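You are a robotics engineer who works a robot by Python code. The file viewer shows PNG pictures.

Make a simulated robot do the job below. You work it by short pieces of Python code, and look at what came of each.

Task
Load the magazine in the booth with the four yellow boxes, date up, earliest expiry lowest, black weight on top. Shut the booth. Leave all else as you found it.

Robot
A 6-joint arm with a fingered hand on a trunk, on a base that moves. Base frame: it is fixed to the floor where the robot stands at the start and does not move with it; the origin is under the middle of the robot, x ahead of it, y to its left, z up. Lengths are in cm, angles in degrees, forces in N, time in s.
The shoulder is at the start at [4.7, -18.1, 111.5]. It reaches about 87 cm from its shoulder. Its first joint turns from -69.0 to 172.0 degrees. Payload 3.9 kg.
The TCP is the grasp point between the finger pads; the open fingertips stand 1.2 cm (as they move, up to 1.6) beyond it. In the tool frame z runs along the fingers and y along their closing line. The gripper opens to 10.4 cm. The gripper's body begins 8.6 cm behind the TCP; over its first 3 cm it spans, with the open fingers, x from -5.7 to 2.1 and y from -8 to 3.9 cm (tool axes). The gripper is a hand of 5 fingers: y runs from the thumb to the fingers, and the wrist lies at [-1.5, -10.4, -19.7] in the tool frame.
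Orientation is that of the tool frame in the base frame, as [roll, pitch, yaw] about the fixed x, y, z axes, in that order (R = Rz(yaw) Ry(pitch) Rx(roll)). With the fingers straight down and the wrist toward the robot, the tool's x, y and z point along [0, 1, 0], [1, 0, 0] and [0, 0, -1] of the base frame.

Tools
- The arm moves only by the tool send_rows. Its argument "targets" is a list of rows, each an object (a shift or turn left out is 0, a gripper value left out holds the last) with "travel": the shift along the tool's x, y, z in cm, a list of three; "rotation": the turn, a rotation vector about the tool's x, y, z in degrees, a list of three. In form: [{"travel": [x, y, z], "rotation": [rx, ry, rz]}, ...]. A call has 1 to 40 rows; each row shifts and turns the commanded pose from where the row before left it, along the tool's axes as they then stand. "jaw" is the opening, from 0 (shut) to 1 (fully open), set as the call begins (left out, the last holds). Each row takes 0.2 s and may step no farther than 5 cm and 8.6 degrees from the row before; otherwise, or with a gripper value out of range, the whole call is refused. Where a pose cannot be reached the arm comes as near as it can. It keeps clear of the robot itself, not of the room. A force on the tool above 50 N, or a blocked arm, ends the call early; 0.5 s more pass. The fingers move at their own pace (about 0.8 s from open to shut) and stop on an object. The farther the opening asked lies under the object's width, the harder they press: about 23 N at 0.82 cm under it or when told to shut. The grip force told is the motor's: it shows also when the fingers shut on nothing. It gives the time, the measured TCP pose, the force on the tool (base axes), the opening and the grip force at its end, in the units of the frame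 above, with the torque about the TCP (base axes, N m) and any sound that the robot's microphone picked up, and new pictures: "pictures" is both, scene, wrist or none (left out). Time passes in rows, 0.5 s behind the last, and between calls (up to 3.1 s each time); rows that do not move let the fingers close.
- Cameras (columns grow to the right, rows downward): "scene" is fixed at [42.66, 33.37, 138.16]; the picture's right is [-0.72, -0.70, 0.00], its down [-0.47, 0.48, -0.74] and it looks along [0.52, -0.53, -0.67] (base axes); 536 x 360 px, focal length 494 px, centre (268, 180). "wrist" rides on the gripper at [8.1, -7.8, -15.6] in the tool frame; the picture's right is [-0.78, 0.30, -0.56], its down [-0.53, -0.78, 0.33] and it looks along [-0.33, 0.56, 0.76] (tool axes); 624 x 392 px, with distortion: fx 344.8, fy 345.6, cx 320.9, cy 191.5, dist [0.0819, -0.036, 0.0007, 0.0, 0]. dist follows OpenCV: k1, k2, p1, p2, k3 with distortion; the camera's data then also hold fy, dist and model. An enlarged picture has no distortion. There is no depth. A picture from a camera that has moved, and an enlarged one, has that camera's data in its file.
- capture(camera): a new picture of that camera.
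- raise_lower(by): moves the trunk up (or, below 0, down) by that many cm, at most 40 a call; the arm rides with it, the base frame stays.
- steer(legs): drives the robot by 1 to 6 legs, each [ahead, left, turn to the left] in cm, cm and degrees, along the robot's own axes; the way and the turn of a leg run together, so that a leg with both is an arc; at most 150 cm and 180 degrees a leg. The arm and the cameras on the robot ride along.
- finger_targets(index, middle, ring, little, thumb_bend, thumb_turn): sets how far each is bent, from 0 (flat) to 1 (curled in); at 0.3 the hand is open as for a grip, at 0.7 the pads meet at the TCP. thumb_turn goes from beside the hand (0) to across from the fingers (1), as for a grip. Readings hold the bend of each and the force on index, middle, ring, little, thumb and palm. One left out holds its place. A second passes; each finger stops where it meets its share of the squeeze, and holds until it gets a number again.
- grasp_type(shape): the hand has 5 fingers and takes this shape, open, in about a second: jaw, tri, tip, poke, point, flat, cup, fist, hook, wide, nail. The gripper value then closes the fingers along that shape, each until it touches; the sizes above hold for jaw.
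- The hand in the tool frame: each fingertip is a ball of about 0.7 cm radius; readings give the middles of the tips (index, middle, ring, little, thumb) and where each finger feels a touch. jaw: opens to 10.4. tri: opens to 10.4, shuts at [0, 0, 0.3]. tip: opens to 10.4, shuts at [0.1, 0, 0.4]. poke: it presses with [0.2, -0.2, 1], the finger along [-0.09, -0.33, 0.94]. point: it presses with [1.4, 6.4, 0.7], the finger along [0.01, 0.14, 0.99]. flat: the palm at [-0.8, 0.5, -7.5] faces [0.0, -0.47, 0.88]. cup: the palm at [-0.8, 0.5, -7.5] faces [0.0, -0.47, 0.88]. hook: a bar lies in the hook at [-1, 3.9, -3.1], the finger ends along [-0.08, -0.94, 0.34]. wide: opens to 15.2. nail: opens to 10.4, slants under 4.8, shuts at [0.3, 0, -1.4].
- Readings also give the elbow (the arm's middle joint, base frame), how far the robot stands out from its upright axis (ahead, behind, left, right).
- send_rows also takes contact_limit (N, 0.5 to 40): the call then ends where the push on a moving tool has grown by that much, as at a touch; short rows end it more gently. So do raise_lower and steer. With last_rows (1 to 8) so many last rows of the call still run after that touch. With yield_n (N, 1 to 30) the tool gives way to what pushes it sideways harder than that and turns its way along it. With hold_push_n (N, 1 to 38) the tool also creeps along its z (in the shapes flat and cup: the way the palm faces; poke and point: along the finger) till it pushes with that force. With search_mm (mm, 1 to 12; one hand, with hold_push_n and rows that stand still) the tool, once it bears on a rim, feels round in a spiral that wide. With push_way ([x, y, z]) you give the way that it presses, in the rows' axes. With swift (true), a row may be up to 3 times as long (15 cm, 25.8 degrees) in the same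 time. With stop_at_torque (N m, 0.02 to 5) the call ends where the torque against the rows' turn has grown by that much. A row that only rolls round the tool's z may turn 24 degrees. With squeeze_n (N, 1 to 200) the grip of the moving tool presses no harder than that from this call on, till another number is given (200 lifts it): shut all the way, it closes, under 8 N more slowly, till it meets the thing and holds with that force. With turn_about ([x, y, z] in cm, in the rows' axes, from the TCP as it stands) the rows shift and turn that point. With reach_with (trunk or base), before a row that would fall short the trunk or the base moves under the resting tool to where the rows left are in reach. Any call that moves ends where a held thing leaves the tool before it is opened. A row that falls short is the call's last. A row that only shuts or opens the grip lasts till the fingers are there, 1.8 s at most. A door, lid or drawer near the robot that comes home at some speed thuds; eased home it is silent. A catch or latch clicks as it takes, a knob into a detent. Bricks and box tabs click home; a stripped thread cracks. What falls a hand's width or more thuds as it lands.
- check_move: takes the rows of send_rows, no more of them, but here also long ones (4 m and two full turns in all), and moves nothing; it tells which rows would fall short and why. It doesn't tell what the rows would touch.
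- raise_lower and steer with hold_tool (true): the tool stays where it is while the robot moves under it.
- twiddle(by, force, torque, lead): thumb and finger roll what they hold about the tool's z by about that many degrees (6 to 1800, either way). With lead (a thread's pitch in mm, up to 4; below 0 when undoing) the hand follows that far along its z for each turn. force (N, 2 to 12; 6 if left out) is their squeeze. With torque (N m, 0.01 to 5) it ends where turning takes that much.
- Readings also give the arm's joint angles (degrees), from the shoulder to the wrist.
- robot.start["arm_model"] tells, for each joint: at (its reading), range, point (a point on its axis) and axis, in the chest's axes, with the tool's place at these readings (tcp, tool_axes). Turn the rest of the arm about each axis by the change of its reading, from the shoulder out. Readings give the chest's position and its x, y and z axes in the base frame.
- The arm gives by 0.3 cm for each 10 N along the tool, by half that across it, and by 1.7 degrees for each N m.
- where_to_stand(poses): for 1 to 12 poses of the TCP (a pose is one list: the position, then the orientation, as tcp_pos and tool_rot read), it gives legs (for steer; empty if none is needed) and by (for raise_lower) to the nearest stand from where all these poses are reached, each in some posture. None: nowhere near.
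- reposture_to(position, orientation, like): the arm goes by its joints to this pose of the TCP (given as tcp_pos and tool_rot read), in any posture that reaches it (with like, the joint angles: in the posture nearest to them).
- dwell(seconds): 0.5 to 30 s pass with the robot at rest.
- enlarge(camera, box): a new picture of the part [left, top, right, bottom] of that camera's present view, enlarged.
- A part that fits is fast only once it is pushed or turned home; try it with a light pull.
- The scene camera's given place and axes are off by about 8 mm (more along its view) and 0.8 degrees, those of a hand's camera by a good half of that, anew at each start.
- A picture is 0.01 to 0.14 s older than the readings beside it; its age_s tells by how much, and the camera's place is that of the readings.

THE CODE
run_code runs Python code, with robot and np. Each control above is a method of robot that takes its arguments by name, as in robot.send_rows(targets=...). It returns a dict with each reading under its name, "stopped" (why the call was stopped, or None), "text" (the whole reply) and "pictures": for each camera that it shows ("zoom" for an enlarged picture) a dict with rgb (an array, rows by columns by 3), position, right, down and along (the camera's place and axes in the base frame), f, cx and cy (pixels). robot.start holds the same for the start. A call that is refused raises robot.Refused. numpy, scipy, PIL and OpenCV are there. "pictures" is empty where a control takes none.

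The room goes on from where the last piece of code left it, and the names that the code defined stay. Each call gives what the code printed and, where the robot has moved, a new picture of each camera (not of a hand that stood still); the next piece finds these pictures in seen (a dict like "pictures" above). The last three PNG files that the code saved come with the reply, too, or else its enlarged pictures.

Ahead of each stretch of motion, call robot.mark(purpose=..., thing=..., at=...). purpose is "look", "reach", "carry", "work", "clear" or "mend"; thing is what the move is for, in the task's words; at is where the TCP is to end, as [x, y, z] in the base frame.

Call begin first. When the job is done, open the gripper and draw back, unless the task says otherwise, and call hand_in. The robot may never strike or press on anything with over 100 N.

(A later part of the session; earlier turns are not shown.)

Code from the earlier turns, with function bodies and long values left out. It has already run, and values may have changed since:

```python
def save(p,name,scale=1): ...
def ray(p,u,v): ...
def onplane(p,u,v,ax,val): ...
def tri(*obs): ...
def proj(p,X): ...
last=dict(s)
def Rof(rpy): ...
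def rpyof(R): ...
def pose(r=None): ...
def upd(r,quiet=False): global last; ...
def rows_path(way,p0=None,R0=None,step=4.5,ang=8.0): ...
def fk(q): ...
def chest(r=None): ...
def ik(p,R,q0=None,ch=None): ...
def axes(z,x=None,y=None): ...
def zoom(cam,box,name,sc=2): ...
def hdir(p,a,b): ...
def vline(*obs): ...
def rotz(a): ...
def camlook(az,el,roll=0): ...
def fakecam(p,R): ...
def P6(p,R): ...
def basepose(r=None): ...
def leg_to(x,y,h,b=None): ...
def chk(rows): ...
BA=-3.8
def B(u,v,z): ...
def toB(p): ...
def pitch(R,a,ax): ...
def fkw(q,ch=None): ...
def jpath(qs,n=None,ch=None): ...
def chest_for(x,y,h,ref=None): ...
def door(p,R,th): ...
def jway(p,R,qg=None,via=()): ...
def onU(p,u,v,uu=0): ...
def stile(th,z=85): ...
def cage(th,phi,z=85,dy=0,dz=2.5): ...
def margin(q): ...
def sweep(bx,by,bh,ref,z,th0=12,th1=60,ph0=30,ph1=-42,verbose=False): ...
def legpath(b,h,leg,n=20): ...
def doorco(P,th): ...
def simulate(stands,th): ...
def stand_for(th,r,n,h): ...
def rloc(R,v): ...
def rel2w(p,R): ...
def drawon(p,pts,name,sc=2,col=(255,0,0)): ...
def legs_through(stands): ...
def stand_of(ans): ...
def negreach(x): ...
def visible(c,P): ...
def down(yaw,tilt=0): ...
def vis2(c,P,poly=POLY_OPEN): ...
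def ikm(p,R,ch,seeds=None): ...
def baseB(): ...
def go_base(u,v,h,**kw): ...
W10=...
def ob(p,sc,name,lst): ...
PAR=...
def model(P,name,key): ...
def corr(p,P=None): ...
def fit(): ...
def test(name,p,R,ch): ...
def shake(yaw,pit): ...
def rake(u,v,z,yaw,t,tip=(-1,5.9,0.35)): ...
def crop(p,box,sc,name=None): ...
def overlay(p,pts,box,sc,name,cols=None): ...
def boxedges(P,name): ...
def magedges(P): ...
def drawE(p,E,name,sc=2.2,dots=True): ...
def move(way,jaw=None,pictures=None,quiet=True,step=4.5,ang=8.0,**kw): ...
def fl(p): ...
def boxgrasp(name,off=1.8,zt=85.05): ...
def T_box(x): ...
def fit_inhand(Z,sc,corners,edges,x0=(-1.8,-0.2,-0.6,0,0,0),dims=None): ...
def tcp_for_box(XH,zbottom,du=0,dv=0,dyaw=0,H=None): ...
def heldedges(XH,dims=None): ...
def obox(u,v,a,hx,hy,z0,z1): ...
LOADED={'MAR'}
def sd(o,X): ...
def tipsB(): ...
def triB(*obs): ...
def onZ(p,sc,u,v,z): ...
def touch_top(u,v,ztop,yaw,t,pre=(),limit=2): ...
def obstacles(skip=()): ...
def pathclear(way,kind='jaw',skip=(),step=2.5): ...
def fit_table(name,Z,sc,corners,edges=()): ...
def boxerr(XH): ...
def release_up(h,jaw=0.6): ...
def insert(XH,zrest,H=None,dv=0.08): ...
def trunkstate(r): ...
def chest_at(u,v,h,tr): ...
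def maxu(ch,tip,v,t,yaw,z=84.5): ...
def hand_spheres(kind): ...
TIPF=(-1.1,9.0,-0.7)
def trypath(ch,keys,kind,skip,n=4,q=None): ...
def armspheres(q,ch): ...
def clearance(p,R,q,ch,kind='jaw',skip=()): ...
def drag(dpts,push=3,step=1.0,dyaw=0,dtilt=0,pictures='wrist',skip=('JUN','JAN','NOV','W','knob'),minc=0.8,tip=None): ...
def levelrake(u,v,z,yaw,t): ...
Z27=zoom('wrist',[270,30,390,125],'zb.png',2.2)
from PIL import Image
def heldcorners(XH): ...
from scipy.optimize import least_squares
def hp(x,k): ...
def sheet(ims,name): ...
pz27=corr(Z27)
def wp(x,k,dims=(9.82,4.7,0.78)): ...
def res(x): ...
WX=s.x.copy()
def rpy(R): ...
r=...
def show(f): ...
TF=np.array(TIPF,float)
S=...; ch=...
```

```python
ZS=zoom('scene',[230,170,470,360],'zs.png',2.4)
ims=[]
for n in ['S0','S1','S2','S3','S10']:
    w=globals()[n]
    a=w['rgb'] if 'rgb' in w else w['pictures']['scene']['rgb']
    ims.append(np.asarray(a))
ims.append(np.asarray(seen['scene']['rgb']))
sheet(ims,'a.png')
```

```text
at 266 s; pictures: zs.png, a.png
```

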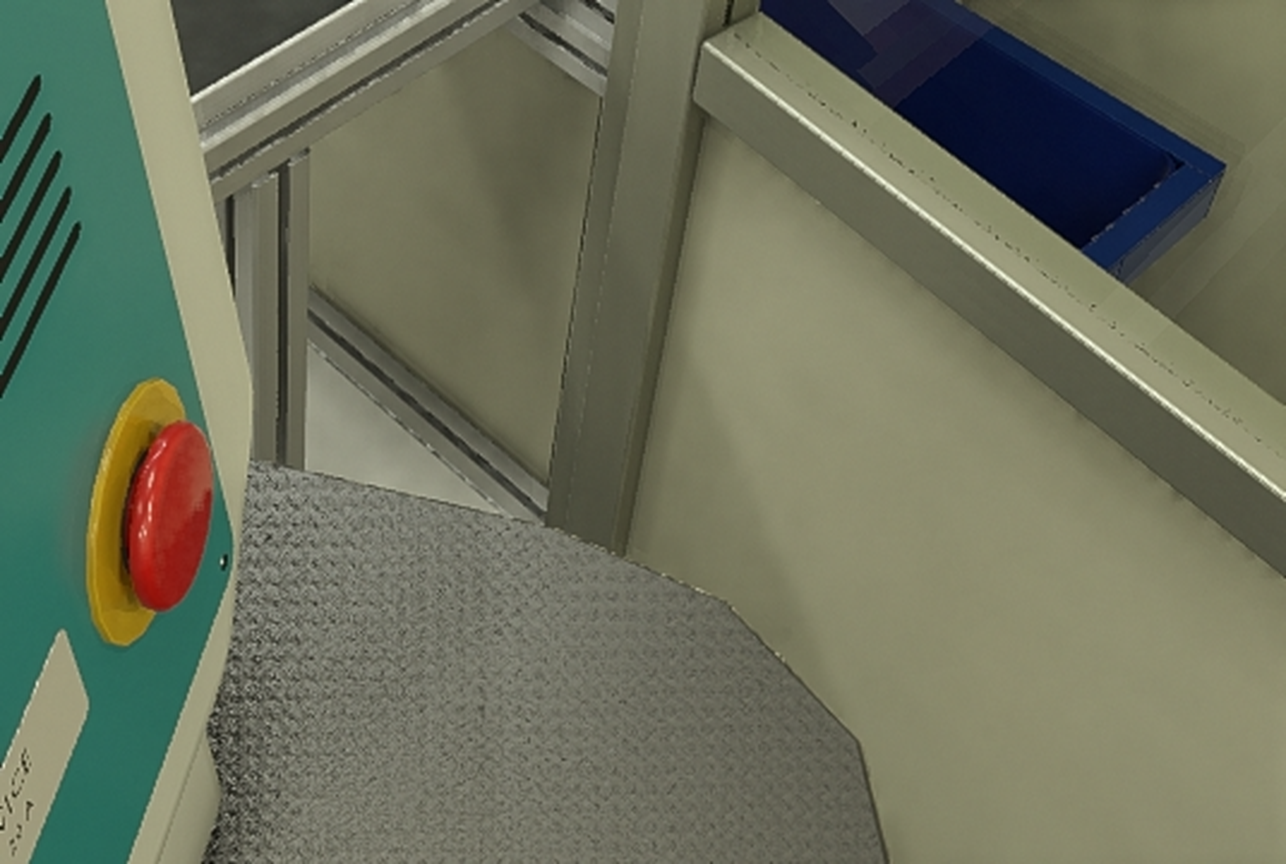

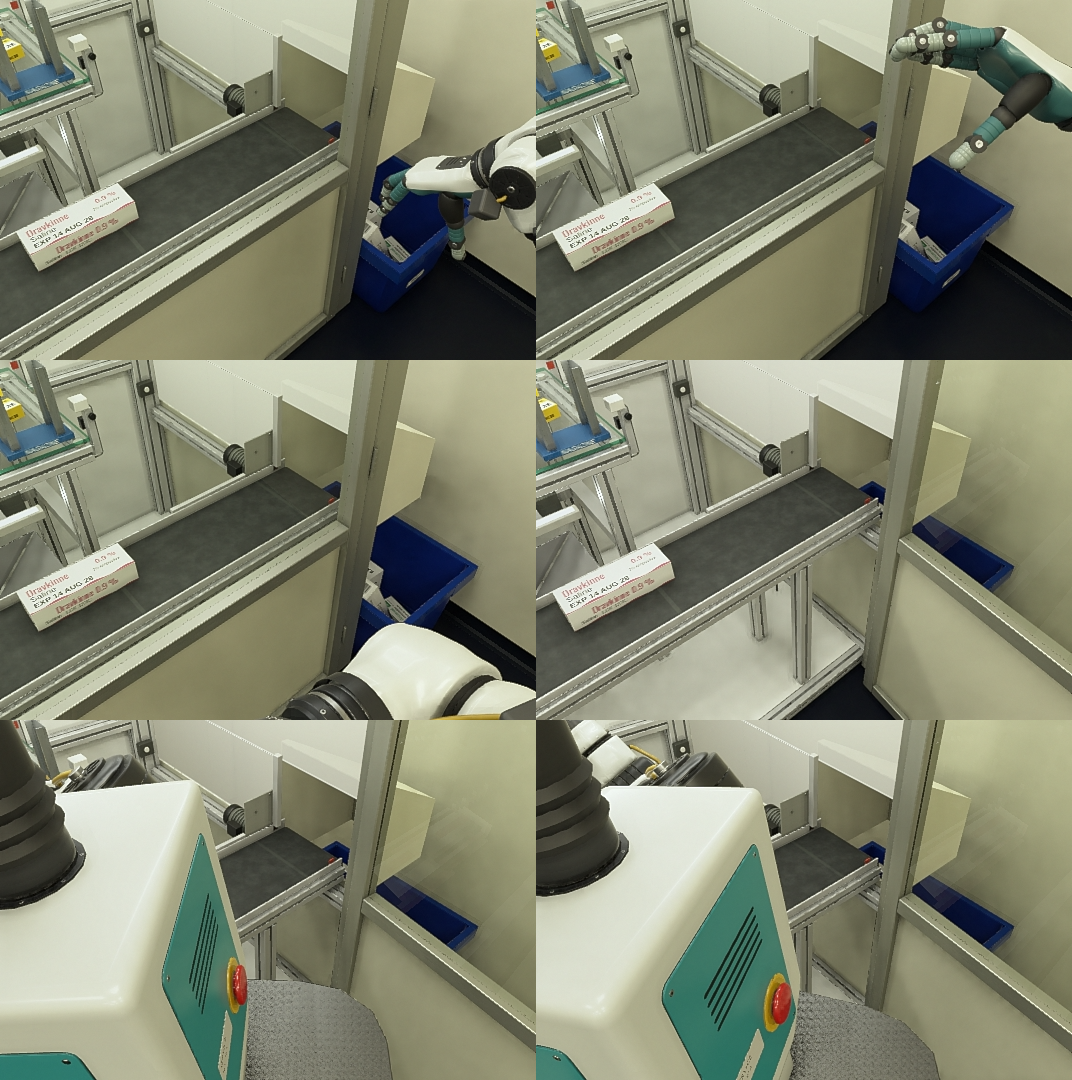

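```python
LU,LV,LH,LT=-25.4,-41.0,54,-18
chH=chest(); chL0=chest_at(LU,LV,LH,0); chL=chest_at(LU,LV,LH,LT)
q=np.array(last['joint angles'])
for (u,v,z,yaw,t) in [(66,-46,108,-15,15),(70,-46,108,-15,20),(68,-45,108,-20,18),(72,-46,108,-12,22)]:
    p1,R1=rake(u,v,z,yaw,t,TF); print((u,v,z,yaw,t),toB(p1).round(1))
    qq=q
    for nm,ch_,dz in [('H',chH,0),('L0',chL0,0),('L-9',chest_at(LU,LV,LH,-9),-9),('L',chL,-18)]:
        pp=p1+np.array([0,0,dz]); qq,e=ik(pp,R1,qq,ch_)[:2]
        print('   ',nm,qq.round(0),round(float(np.max(e)),2),clearance(pp,R1,qq,ch_,'rake',()))
```

```text
(66, -46, 108, -15, 15) [ 58.1 -42.7 105. ]
    H [ 80.  14.   0.  53. -23. -80.  30.] 0.0 (14.7, 'mag', 38)
    L0 [ 54.  54.   0.  81.   5. -95.  41.] 0.0 (14.4, 'mag', 10)
    L-9 [ 51.  66.   0.  90.  18. -98.  50.] 0.0 (7.4, 'mag', 19)
    L [ 52.  80.   0.  95.  33. -98.  58.] 1.56 (4.5, 'mag', 20)
(70, -46, 108, -15, 20) [ 62.3 -42.8 104.3]
    H [ 84.  14.   0.  38. -28. -66.  34.] 0.0 (15.0, 'mag', 20)
    L0 [ 58.  51.   0.  71.  -2. -84.  39.] 0.0 (13.7, 'mag', 10)
    L-9 [ 57.  59.   0.  80.   7. -88.  44.] 0.0 (8.0, 'mag', 21)
    L [ 47.  81.   0.  90.  29. -87.  60.] 0.55 (5.6, 'mag', 21)
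(68, -45, 108, -20, 18) [ 60.5 -41.1 104.6]
    H [ 85.  11.   0.  38. -33. -72.  40.] 0.0 (15.7, 'mag', 19)
    L0 [ 61.  46.   0.  70. -10. -90.  41.] 0.0 (15.7, 'mag', 19)
    L-9 [ 63.  53.   0.  79.  -2. -95.  43.] 0.0 (9.0, 'mag', 20)
    L [ 61.  67.   0.  90.  14. -99.  52.] 0.0 (6.0, 'shelf', 11)
(72, -46, 108, -12, 22) [ 64.3 -43.2 104. ]
    H [ 86.  15.   0.  32. -27. -59.  33.] 0.0 (14.9, 'mag', 21)
    L0 [ 58.  52.   0.  67.  -1. -77.  37.] 0.0 (12.8, 'mag', 11)
    L-9 [ 57.  60.   0.  77.   8. -81.  42.] 0.0 (7.6, 'mag', 21)
    L [ 46.  81.   0.  87.  29. -80.  58.] 0.58 (5.5, 'mag', 21)
at 266 s; pictures: none, as the robot has not moved
```

```python
p1,R1=rake(68,-45,108,-20,18,TF)
pf,Rf=rake(85.7,-46.6,84.6,-7,27,TF)
print(pathclear([(p1,R1)],'jaw'))
robot.mark(purpose='reach',thing='black weight',at=[float(x) for x in pf])
move([(p1,R1)],pictures='none')
b=B(LU,LV,0)
leg=leg_to(b[0],b[1],LH+BA); print(leg)
r=robot.steer(legs=[[float(x) for x in leg]],hold_tool=True); upd(r)
print(r['text']); print(baseB(), toB(pose()[0]))
```

```text
clear (4.5, 'mag', 41, [51.0, -53.6, 102.4]) ik err 0.0 J6 min -100
4.5
tcp [ 60.72 -41.17 104.65] F [0.7, 0.1, 0.5] w 6.34 q [84.5, 11.5, 0.0, 39.7, -32.5, -72.9, 39.0]   
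[0.6760588550231826, -1.143320140814464, 22.056401437088493]
Traceback (most recent call last):
  File "code122", line 8, in <module>
    r=robot.steer(legs=[[float(x) for x in leg]],hold_tool=True); upd(r)
                                                                  ~~~^^^
  File "code3", line 19, in upd
    if not quiet: show(r)
                  ~~~~^^^
  File "code118", line 2, in show
    print(f.__name__, f.__code__.co_names, f.__code__.co_consts)
          ^^^^^^^^^^
AttributeError: 'dict' object has no attribute '__name__'. Did you mean: '__ne__'?
at 272 s; pictures: scene, wrist
```

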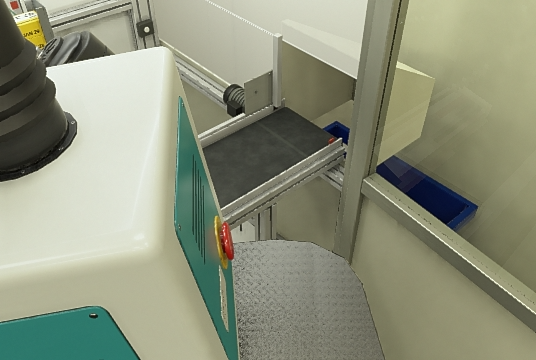

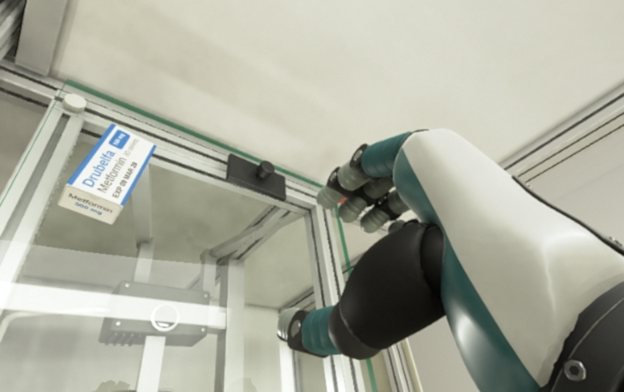

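```python
showf=show
def show(r): print('tcp',toB(np.array(r['tcp_pos'])).round(2),'F',r.get('contact_force'),'q',r.get('joint angles'),r.get('stopped'),r.get('sound',''))
upd(r)
print(r['text']); print(baseB(), toB(pose()[0]))
print(chest(), chest_at(*baseB(),0))
```

```text
tcp [ 60.64 -40.25 104.6 ] F [0.6, -0.3, -0.2] q [61.2, 46.0, 0.0, 72.3, -9.8, -91.0, 40.8] None 
time: 271.6
tcp_pos: [152.64, 19.12, 104.6]
tool_rot: [162.0, 0.1, 66.9]
contact_force: [0.6, -0.3, -0.2]
wrist_torque: [-0.02, -0.01, 0.0]
width: 6.34
finger_force: 0.0
shape: jaw
bend: [0.46, 0.46, 0.46, 0.47, 0.45, 1.0]
finger forces: [0.0, 0.0, 0.0, 0.0, 0.0, 0.1]
fingertips: [[0.6, 3.82, 0.39], [-1.18, 3.8, 0.41], [-2.85, 3.92, -0.01], [-4.12, 3.77, -1.08], [0.04, -3.87, 0.36]]
joint angles: [61.2, 46.0, 0.0, 72.3, -9.8, -91.0, 40.8]
elbow: [115.05, 16.27, 99.75]
trunk travel left (down, up): [-22.4, 23.3]
robot x, y, heading: [66.94, 23.29, 50.7]
stands out: [53.7, 28.8, 28.4, 75.4]
chest position: [67.79, 24.46, 111.91]
chest axes: [[0.6256, 0.7667, -0.1444], [-0.7744, 0.6327, 0.0039], [0.0944, 0.1094, 0.9895]]
[-25.15 -41.77  54.55] [ 60.64 -40.25 104.6 ]
(array([ 67.79,  24.46, 111.91]), array([[ 0.63, -0.77,  0.09],
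       [ 0.77,  0.63,  0.11],
       [-0.14,  0.  ,  0.99]])) (array([ 67.41,  24.02, 111.79]), array([[ 0.63, -0.77,  0.09],
       [ 0.77,  0.63,  0.11],
       [-0.15,  0.  ,  0.99]]))
at 272 s; pictures: none, as the robot has not moved
```

```python
robot.mark(purpose='reach',thing='black weight',at=[float(x) for x in pf])
r=robot.grasp_type(shape='flat'); upd(r); print(r['bend'], r['fingertips'])
r=robot.raise_lower(by=-18); upd(r); print(r['text'])
print(chest(), chest_at(*baseB(),-18))
```

```text
tcp [ 60.67 -40.27 104.59] F [0.4, -0.1, -0.2] q [61.2, 46.0, 0.0, 72.3, -9.8, -91.0, 40.7] None 
[0.05, 0.03, 0.03, 0.02, 0.34, 0.19] [[1.23, 9.18, -2.03], [-1.11, 10.19, -1.54], [-3.23, 9.51, -2.03], [-5.4, 7.37, -3.26], [4.61, 5.28, -4.52]]
tcp [ 60.7  -40.43  86.65] F [-0.9, 0.0, -0.4] q [62.8, 65.0, 0.0, 90.8, 11.7, -100.3, 50.5] None 
time: 275.3
tcp_pos: [152.69, 18.94, 86.65]
tool_rot: [161.7, -0.1, 67.0]
contact_force: [-0.9, 0.0, -0.4]
wrist_torque: [-0.03, -0.02, 0.0]
width: 0.0
finger_force: 0.0
shape: flat
bend: [0.0, 0.0, 0.01, 0.02, 0.7, 0.0]
finger forces: [0.0, 0.0, 0.0, 0.1, 0.0, 0.0]
fingertips: [[1.16, 9.59, -2.52], [-1.09, 10.63, -1.88], [-3.28, 9.68, -2.37], [-5.5, 7.36, -3.25], [4.09, 5.65, -4.74]]
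joint angles: [62.8, 65.0, 0.0, 90.8, 11.7, -100.3, 50.5]
elbow: [118.35, 10.93, 81.12]
trunk travel left (down, up): [-4.4, 41.3]
robot x, y, heading: [66.93, 23.29, 50.6]
stands out: [56.9, 28.8, 28.4, 80.1]
chest position: [72.36, 30.14, 91.79]
chest axes: [[0.5719, 0.7024, -0.4239], [-0.7742, 0.6329, 0.0042], [0.2712, 0.3258, 0.9057]]
(array([72.36, 30.14, 91.79]), array([[ 0.57, -0.77,  0.27],
       [ 0.7 ,  0.63,  0.33],
       [-0.42,  0.  ,  0.91]])) (array([72.42, 30.16, 91.43]), array([[ 0.57, -0.77,  0.27],
       [ 0.7 ,  0.63,  0.33],
       [-0.43,  0.  ,  0.9 ]]))
at 275 s; pictures: scene, wrist
```

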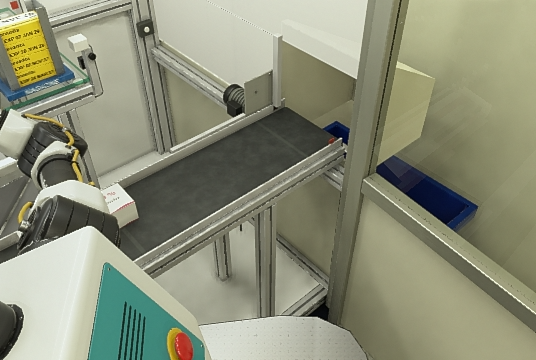

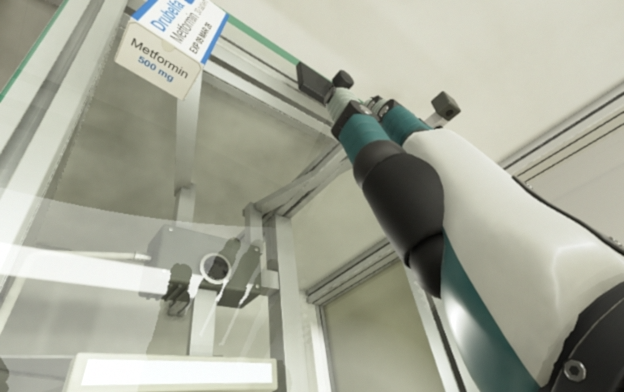

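```python
p2,R2=rake(78,-47.5,87.2,-13,21,TF)
print(pathclear([(p2,R2)],'rake'))
move([(p2,R2,3.0)],squeeze_n=200,pictures='none')
r=robot.finger_targets(index=0.11,middle=0.09,ring=0.11,little=0.0,thumb_bend=0.25,thumb_turn=0.0); upd(r)
print(r['bend'],r['fingertips']); print(tipsB())
```

```text
clear (1.4, 'shelf', 11, [70.3, -44.6, 83.3]) ik err 0.0 J6 min -94
1.4
tcp [ 70.41 -44.52  83.19] F [0.7, 0.3, 0.0] w 0.0 q [71.1, 61.8, 0.0, 65.2, 9.6, -74.6, 36.5]   
tcp [ 70.42 -44.52  83.21] F [-1.1, 0.8, 0.5] q [71.1, 61.8, 0.0, 65.2, 9.6, -74.5, 36.5] None 
[0.1, 0.09, 0.11, 0.0, 0.34, 0.02] [[0.9, 8.46, -1.27], [-1.08, 9.35, -0.72], [-3.14, 8.59, -1.17], [-5.51, 7.66, -3.78], [9.69, 1.13, -6.19]]
[[ 77.88 -45.32  87.41]
 [ 78.43 -47.48  87.22]
 [ 77.12 -49.29  87.37]
 [ 74.83 -51.2   89.47]
 [ 71.47 -34.82  89.4 ]]
at 278 s; pictures: scene, wrist
```

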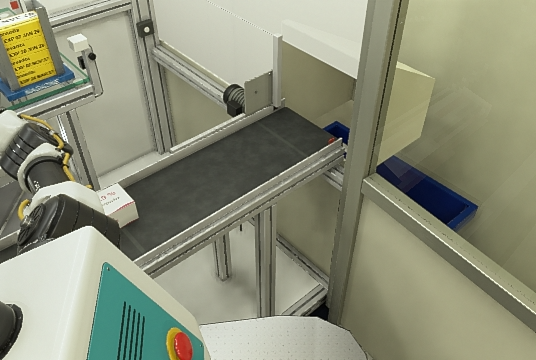

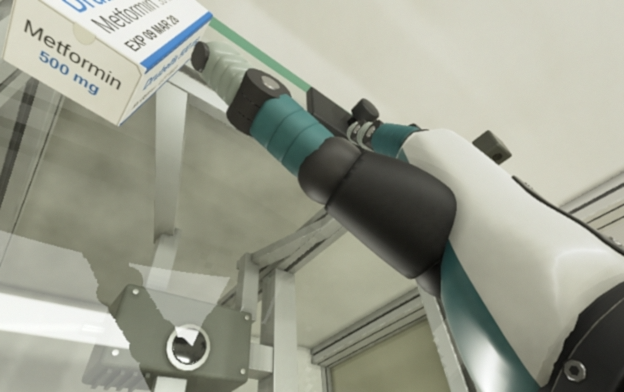

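```python
Z33=zoom('wrist',[270,60,430,190],'z33.png',2.2)
def wedges(X):
    d=X[3:6]; E=[]
    c=[(-1,-1),(1,-1),(1,1),(-1,1)]
    for i in range(4):
        for z in (0,1): E.append((wp(X[:3],c[i]+(z,),d),wp(X[:3],c[(i+1)%4]+(z,),d)))
        E.append((wp(X[:3],c[i]+(0,),d),wp(X[:3],c[i]+(1,),d)))
    return E
def circ(c,r,z,n=10): 
    P=[B(c[0]+r*np.cos(a),c[1]+r*np.sin(a),z) for a in np.linspace(0,2*np.pi,n+1)]
    return [(P[i],P[i+1]) for i in range(n)]
def drawpts(Z,E,name,sc=2.2,n=8):
    from PIL import ImageDraw
    im=Image.fromarray(np.asarray(Z['rgb'])); im=im.resize((int(im.width*sc),int(im.height*sc)),Image.BICUBIC); d=ImageDraw.Draw(im); pz=corr(Z)
    for a,b in E:
        m=max(2,int(np.linalg.norm(b-a)*3))
        for s_ in np.linspace(0,1,m):
            x,y=np.ravel(proj(pz,a+(b-a)*s_))*sc; d.ellipse([x-1.5,y-1.5,x+1.5,y+1.5],fill=(255,0,0))
    im.save(name)
zg=PAR['zg']
EW=wedges(WX)+circ(WX,1.1,zg+WX[6])+circ(WX,1.1,zg+1.8)
drawpts(Z33,EW,'o.png'); drawpts(Z27,EW,'o2.png')
r=robot.capture(camera='wrist'); print(r.get('bend'),r.get('fingertips'))
```

```text
None None
at 278 s; pictures: z33.png, o.png, o2.png
```

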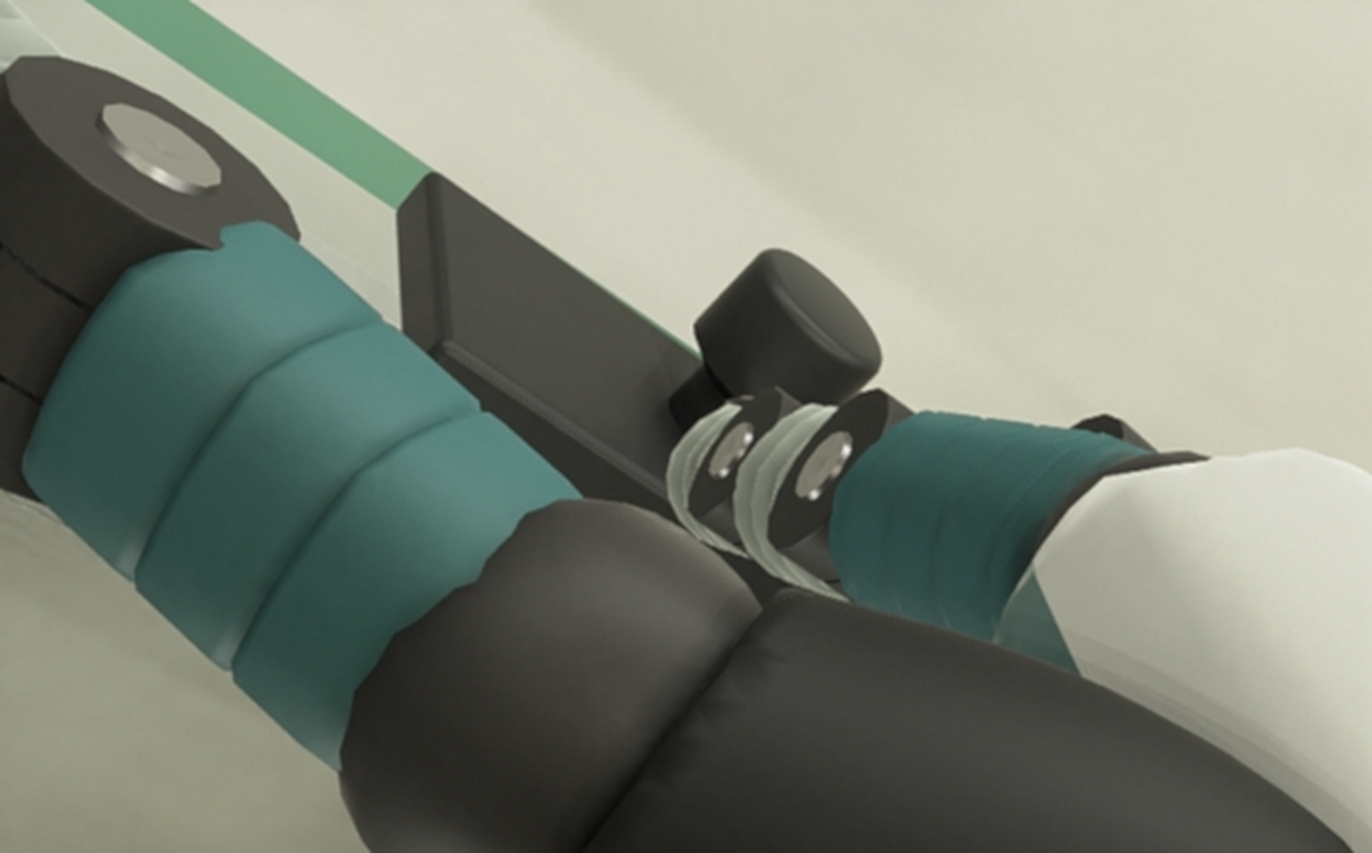

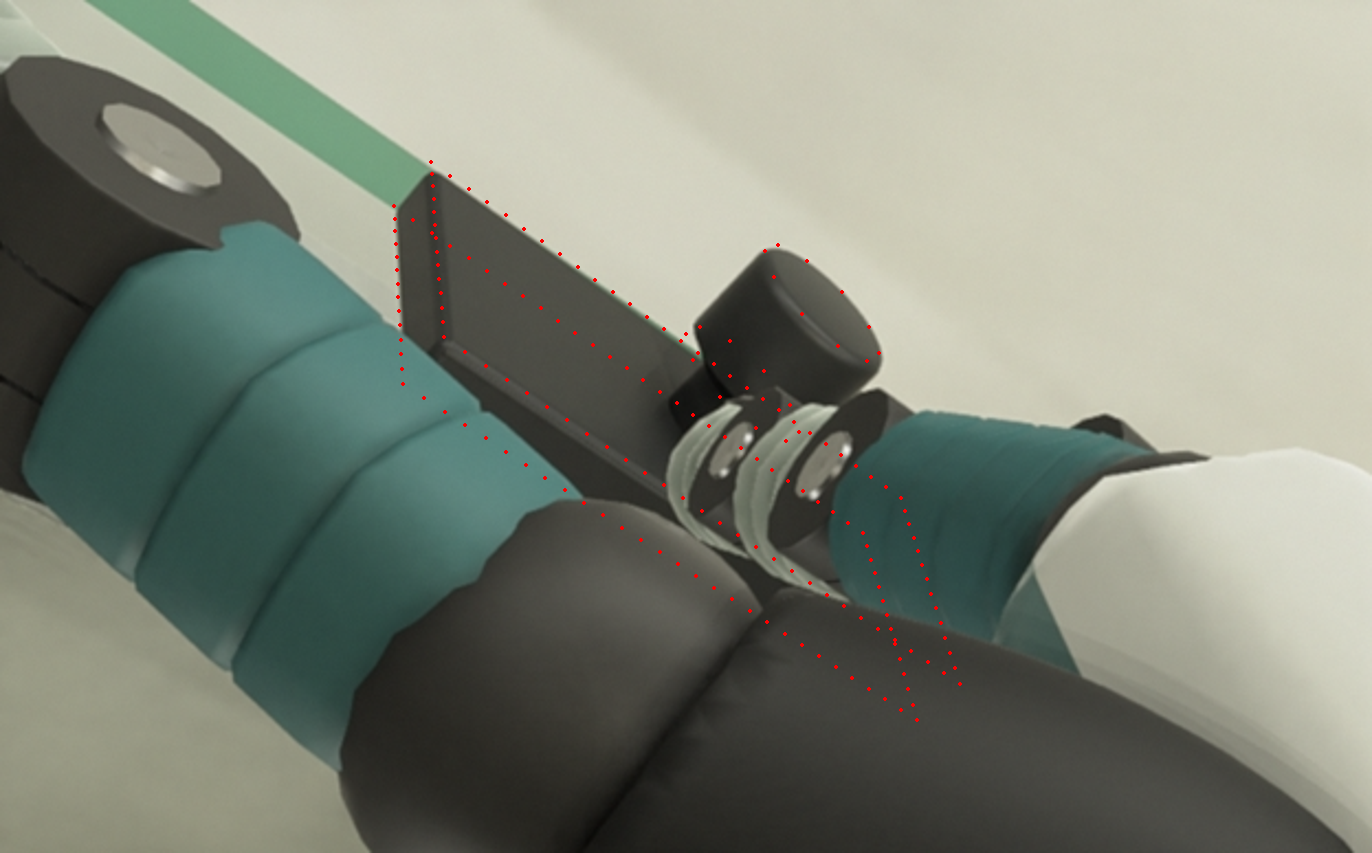

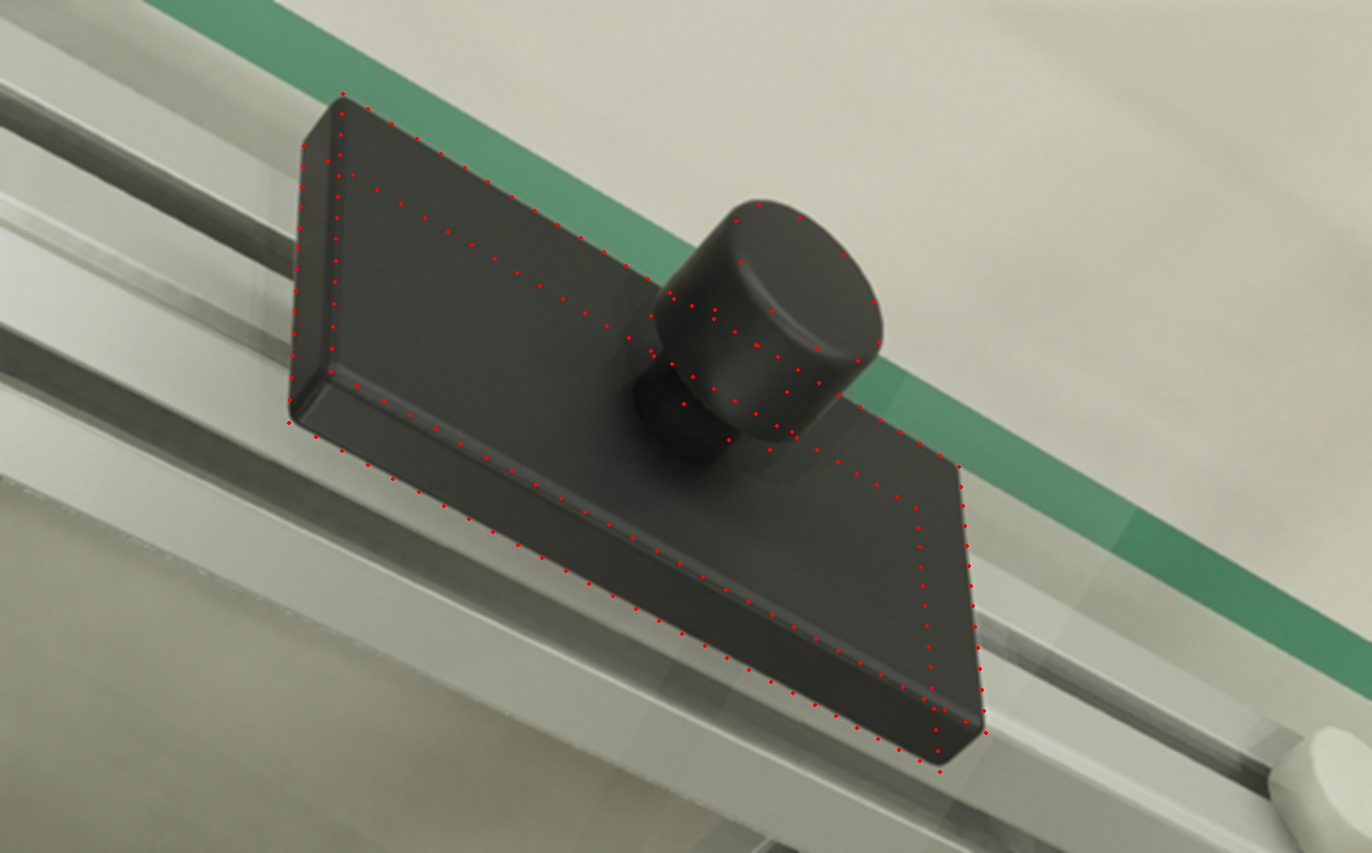

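```python
pz33=corr(Z33)
c27={(-1,1,1):(343,94),(-1,-1,1):(330,367),(-1,-1,0):(290,417),(1,-1,1):(986,723),(1,-1,0):(941,768),(1,1,1):(960,463)}
c33={(-1,1,1):(433,169),(-1,1,0):(397,208),(-1,-1,1):(441,342)}
def res(x):
    o=[]
    for pz_,cc,kt in ((pz27,c27,(808,279)),(pz33,c33,(825,306))):
        for k,uv in cc.items(): o+=list(np.ravel(proj(pz_,wp(x[:3],k,x[3:6])+[0,0,x[7]]))*2.2-np.array(uv))
        o+=list(np.ravel(proj(pz_,B(x[0],x[1],zg+x[6]+x[7])))*2.2-np.array(kt))
    o.append(x[7]*30)
    return np.array(o)
s=least_squares(res,list(WX)+[0]);print(s.x.round(2),s.fun.round(1)); WX=s.x[:7].copy()
tips=np.array(last['fingertips']); TM=tips[1].copy()
ch=chest(); q=np.array(last['joint angles'])
def tipsat(p_,R_): return np.array([toB(p_+R_@t_) for t_ in tips])
for yaw in (-7,-10,-13):
  for t in (25,27,29):
    lo,hi=84,88
    for _ in range(6):
        m=(lo+hi)/2; p_,R_=rake(m,-48.2,84.85,yaw,t,TM)
        rows=rows_path([(p_,R_)])
        rr=robot.check_move(targets=rows); ok=not any(w in rr['text'] for w in ('short','falls'))
        if _==0 and yaw==-7 and t==25: print(rr)
        if ok: lo=m
        else: hi=m
    p_,R_=rake(lo,-48.2,84.85,yaw,t,TM); q2,e=ik(p_,R_,q,ch)[:2]
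    print(yaw,t,round(lo,2),q2.round(0),round(float(np.max(e)),2),clearance(p_,R_,q2,ch,'rake',('W','knob')),tipsat(p_,R_)[[0,1,2,4]].round(1).tolist())
```

```text
[ 86.95 -50.24 -92.84   9.75   4.74   0.85   3.44  -0.1 ] [ 0.9  0.8  2.8  1.1  2.7  0.5 -0.2  4.5  0.3 -2.3 -1.3  3.   1.6  0.4 -3.2 -3.8 -2.7  0.3  2.1 -3.8 -4.5 -3.  -3. ]
{'stopped': None, 'text': 'every row is in reach\nfingertips at the last pose, as now bent (base frame): [[176.7, 11.6, 84.9], [177.3, 9.5, 84.9], [176.0, 7.7, 84.9], [173.7, 5.7, 86.9], [169.7, 21.8, 86.3]]', 'every row is in reach': '', 'fingertips at the last pose, as now bent (base frame)': [[176.7, 11.6, 84.9], [177.3, 9.5, 84.9], [176.0, 7.7, 84.9], [173.7, 5.7, 86.9], [169.7, 21.8, 86.3]], 'pictures': {}}
-7 25 86.25 [110.  52.   0.  10. -11. -36.  17.] 0.26 (2.5, 'shelf', 32) [[85.5, -46.1, 85.0], [86.2, -48.2, 84.8], [85.1, -50.1, 84.9], [77.9, -36.3, 86.3]]
-7 27 86.56 [109.  52.   0.  10. -12. -33.  18.] 0.25 (2.4, 'shelf', 32) [[85.8, -46.1, 84.9], [86.6, -48.2, 84.8], [85.4, -50.1, 84.9], [78.1, -36.3, 86.0]]
-7 29 86.81 [107.  52.   0.  10. -12. -30.  20.] 0.22 (2.1, 'shelf', 13) [[86.0, -46.1, 84.9], [86.8, -48.2, 84.8], [85.7, -50.1, 84.9], [78.4, -36.3, 85.6]]
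-10 25 86.12 [111.  51.   0.   8. -18. -36.  24.] 0.3 (2.5, 'shelf', 32) [[85.4, -46.1, 85.0], [86.1, -48.2, 84.8], [84.9, -50.1, 84.9], [78.4, -35.9, 86.3]]
-10 27 86.38 [109.  51.   0.   8. -19. -33.  26.] 0.24 (2.4, 'shelf', 32) [[85.7, -46.1, 84.9], [86.4, -48.2, 84.8], [85.1, -50.1, 84.9], [78.6, -35.9, 86.0]]
-10 29 86.69 [108.  51.   0.   8. -20. -30.  28.] 0.27 (1.6, 'shelf', 14) [[86.0, -46.1, 84.9], [86.7, -48.2, 84.8], [85.5, -50.1, 84.9], [78.9, -35.9, 85.6]]
-13 25 85.88 [111.  50.   0.   7. -24. -36.  31.] 0.31 (2.5, 'shelf', 32) [[85.3, -46.0, 85.0], [85.9, -48.2, 84.8], [84.6, -50.0, 84.9], [78.8, -35.5, 86.3]]
-13 27 86.19 [109.  50.   0.   7. -25. -33.  33.] 0.3 (2.1, 'shelf', 14) [[85.6, -46.0, 84.9], [86.2, -48.2, 84.8], [84.9, -50.0, 84.9], [79.1, -35.5, 86.0]]
-13 29 86.38 [108.  50.   0.   7. -27. -31.  36.] 0.23 (1.0, 'shelf', 16) [[85.8, -46.0, 84.9], [86.4, -48.2, 84.8], [85.1, -50.0, 84.9], [79.2, -35.5, 85.6]]
at 278 s; pictures: scene, wrist
```

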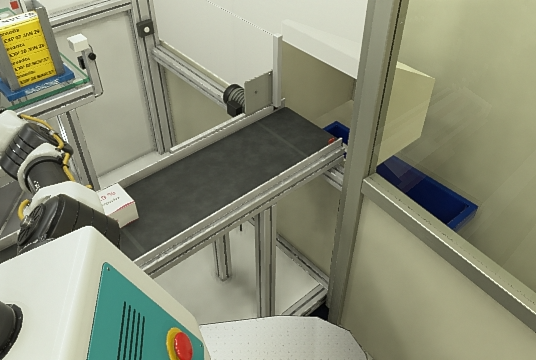

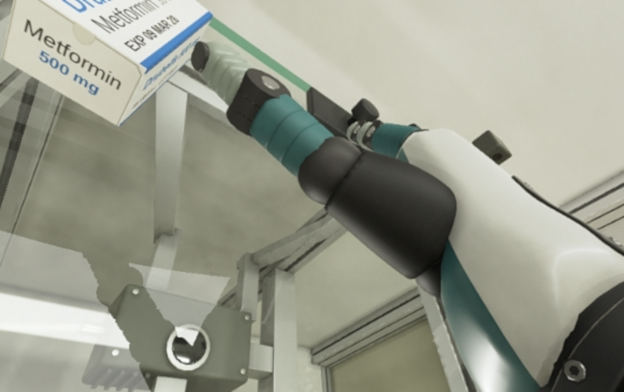

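```python
Z34=zoom('wrist',[0,0,260,160],'z34.png',2.2)
def mp(x,k):
    a=np.radians(x[2]); e1=np.array([np.cos(a),np.sin(a)]); e2=np.array([-np.sin(a),np.cos(a)])
    uv=x[:2]+e1*k[0]*x[3]/2+e2*k[1]*x[4]/2
    return B(uv[0],uv[1],zg+k[2]*x[5])
XM=np.array([77.7,-31.5,12,8.6,4.8,4.5])
def medges(X):
    E=[]; c=[(-1,-1),(1,-1),(1,1),(-1,1)]
    for i in range(4):
        for z in (0,1): E.append((mp(X,c[i]+(z,)),mp(X,c[(i+1)%4]+(z,))))
        E.append((mp(X,c[i]+(0,)),mp(X,c[i]+(1,))))
    return E
drawpts(Z34,medges(XM),'o.png')
```

```text
at 278 s; pictures: z34.png, o.png
```

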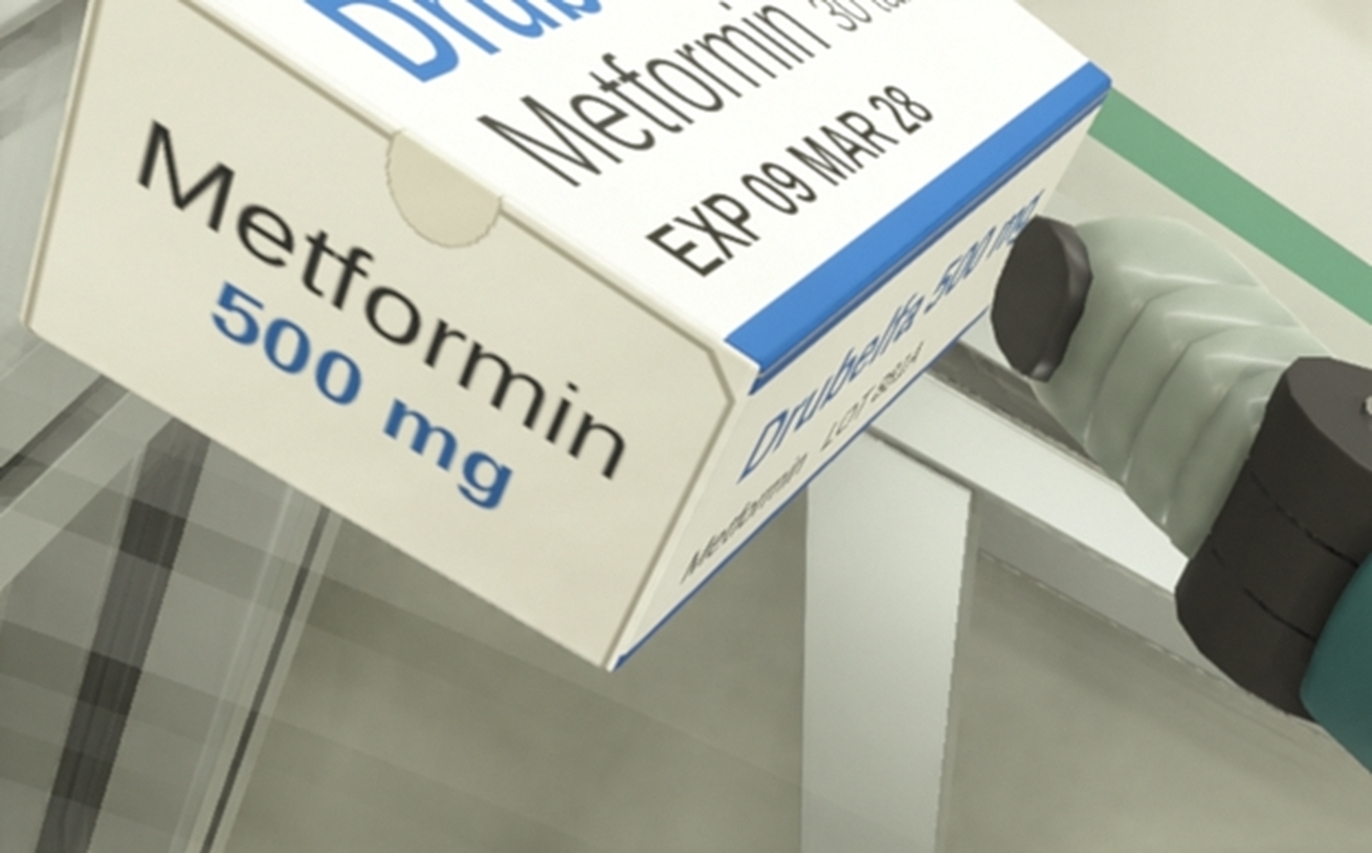

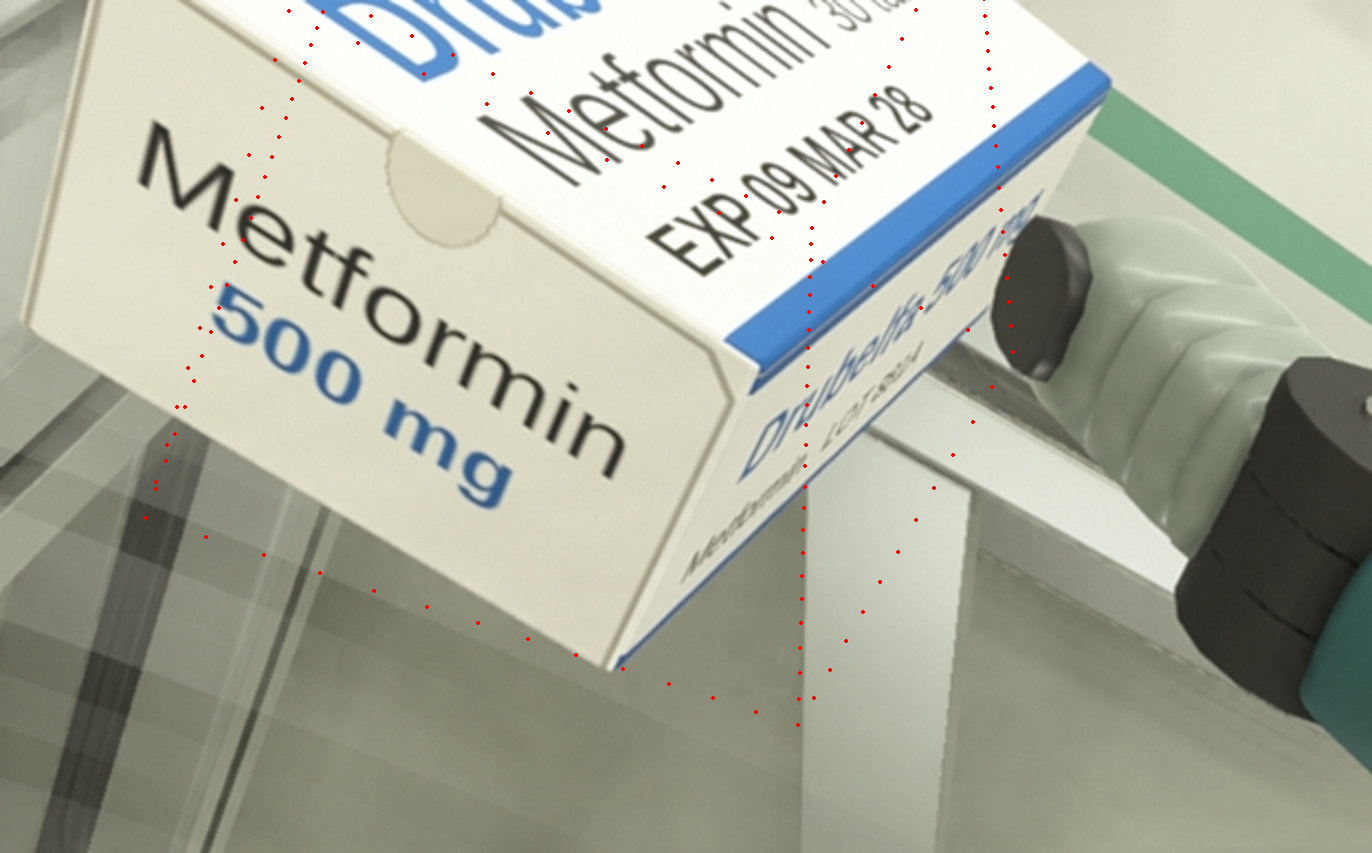

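```python
pz34=corr(Z34)
cm={(-1,-1,0):(612,670),(-1,-1,1):(760,368),(-1,1,0):(20,325),(1,-1,1):(1113,80)}
def res(x): return np.concatenate([np.ravel(proj(pz34,mp(x,k)))*2.2-np.array(uv) for k,uv in cm.items()])
s=least_squares(res,[77.7,-31.5,-12,8.6,4.8,3.]); XM=s.x; print(XM.round(2),s.fun.round(1))
for k in [(-1,-1,0),(1,-1,0),(1,1,0),(-1,1,0)]: print(k,toB(mp(XM,k)).round(2))
drawpts(W10,medges(XM)+EW,'o.png',2.0)
```

```text
[ 78.65 -31.82 -10.92   9.4    4.68   3.47] [-0.4  2.  -0.2  0.1  0.9 -1.5 -0.5 -0.6]
(-1, -1, 0) [ 73.59 -33.23  82.96]
(1, -1, 0) [ 82.82 -35.01  82.96]
(1, 1, 0) [ 83.71 -30.41  82.96]
(-1, 1, 0) [ 74.48 -28.63  82.96]
at 278 s; pictures: o.png
```

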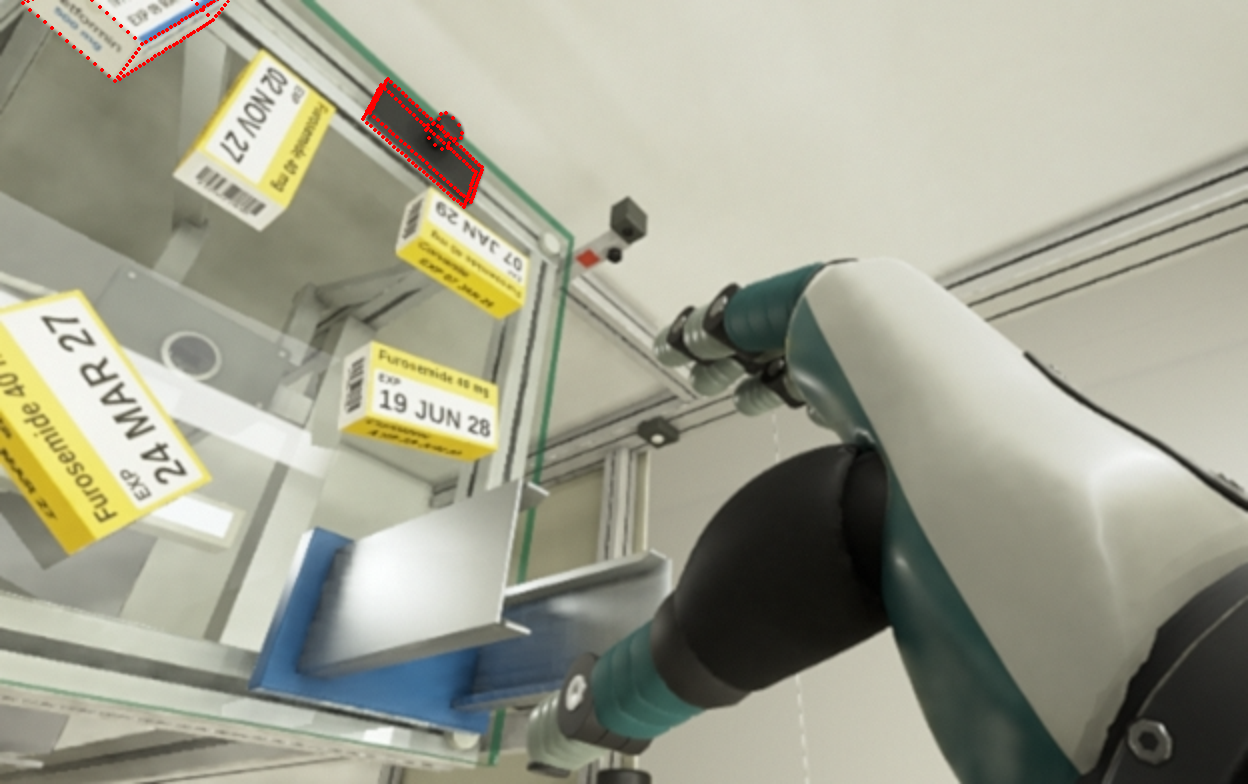

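```python
_obs_prev=obstacles
def obstacles(skip=()):
    o=_obs_prev(skip)
    a=np.radians(XM[2]); Rm=np.array([[np.cos(a),-np.sin(a),0],[np.sin(a),np.cos(a),0],[0,0,1]])
    if 'met' in o: o['met']=(np.array([XM[0],XM[1],zg+XM[5]/2]),Rm,np.array([XM[3]/2,XM[4]/2,XM[5]/2]))
    return o
way=[rake(83.5,-48.15,85.9,-10.5,24.5,TM)+(1.5,), rake(85.5,-48.3,85.3,-10,26.5,TM)+(0.6,), rake(86.1,-48.3,84.85,-10,27.5,TM)+(0.25,)]
print(pathclear(way,'rake',('W','knob'),1.0))
robot.mark(purpose='reach',thing='black weight',at=[float(x) for x in way[-1][0]])
move(way,contact_limit=4,pictures='both')
print(tipsB()); print(last['finger forces'], last['bend'])
Z35=zoom('wrist',[270,60,430,190],'z35.png',2.2)
EW=wedges(WX)+circ(WX,1.1,zg+WX[6])+circ(WX,1.1,zg+1.8)
drawpts(Z35,EW,'o.png')
```

```text
clear (0.2, 'shelf', 10, [76.2, -45.7, 81.1]) ik err 0.0 J6 min -70
0.2
tcp [ 78.51 -45.92  79.88] F [-0.9, 0.2, -0.7] w 15.34 q [100.6, 52.5, 0.0, 21.6, -9.9, -40.6, 23.9]   
[[ 85.5  -46.24  84.88]
 [ 86.18 -48.37  84.79]
 [ 84.84 -50.15  84.89]
 [ 82.56 -52.23  86.74]
 [ 73.89 -34.03  85.69]]
[0.0, 0.0, 0.0, 0.0, 0.0, 0.1] [0.1, 0.09, 0.11, 0.0, 0.29, 0.01]
at 282 s; pictures: scene, wrist, z35.png, o.png
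```

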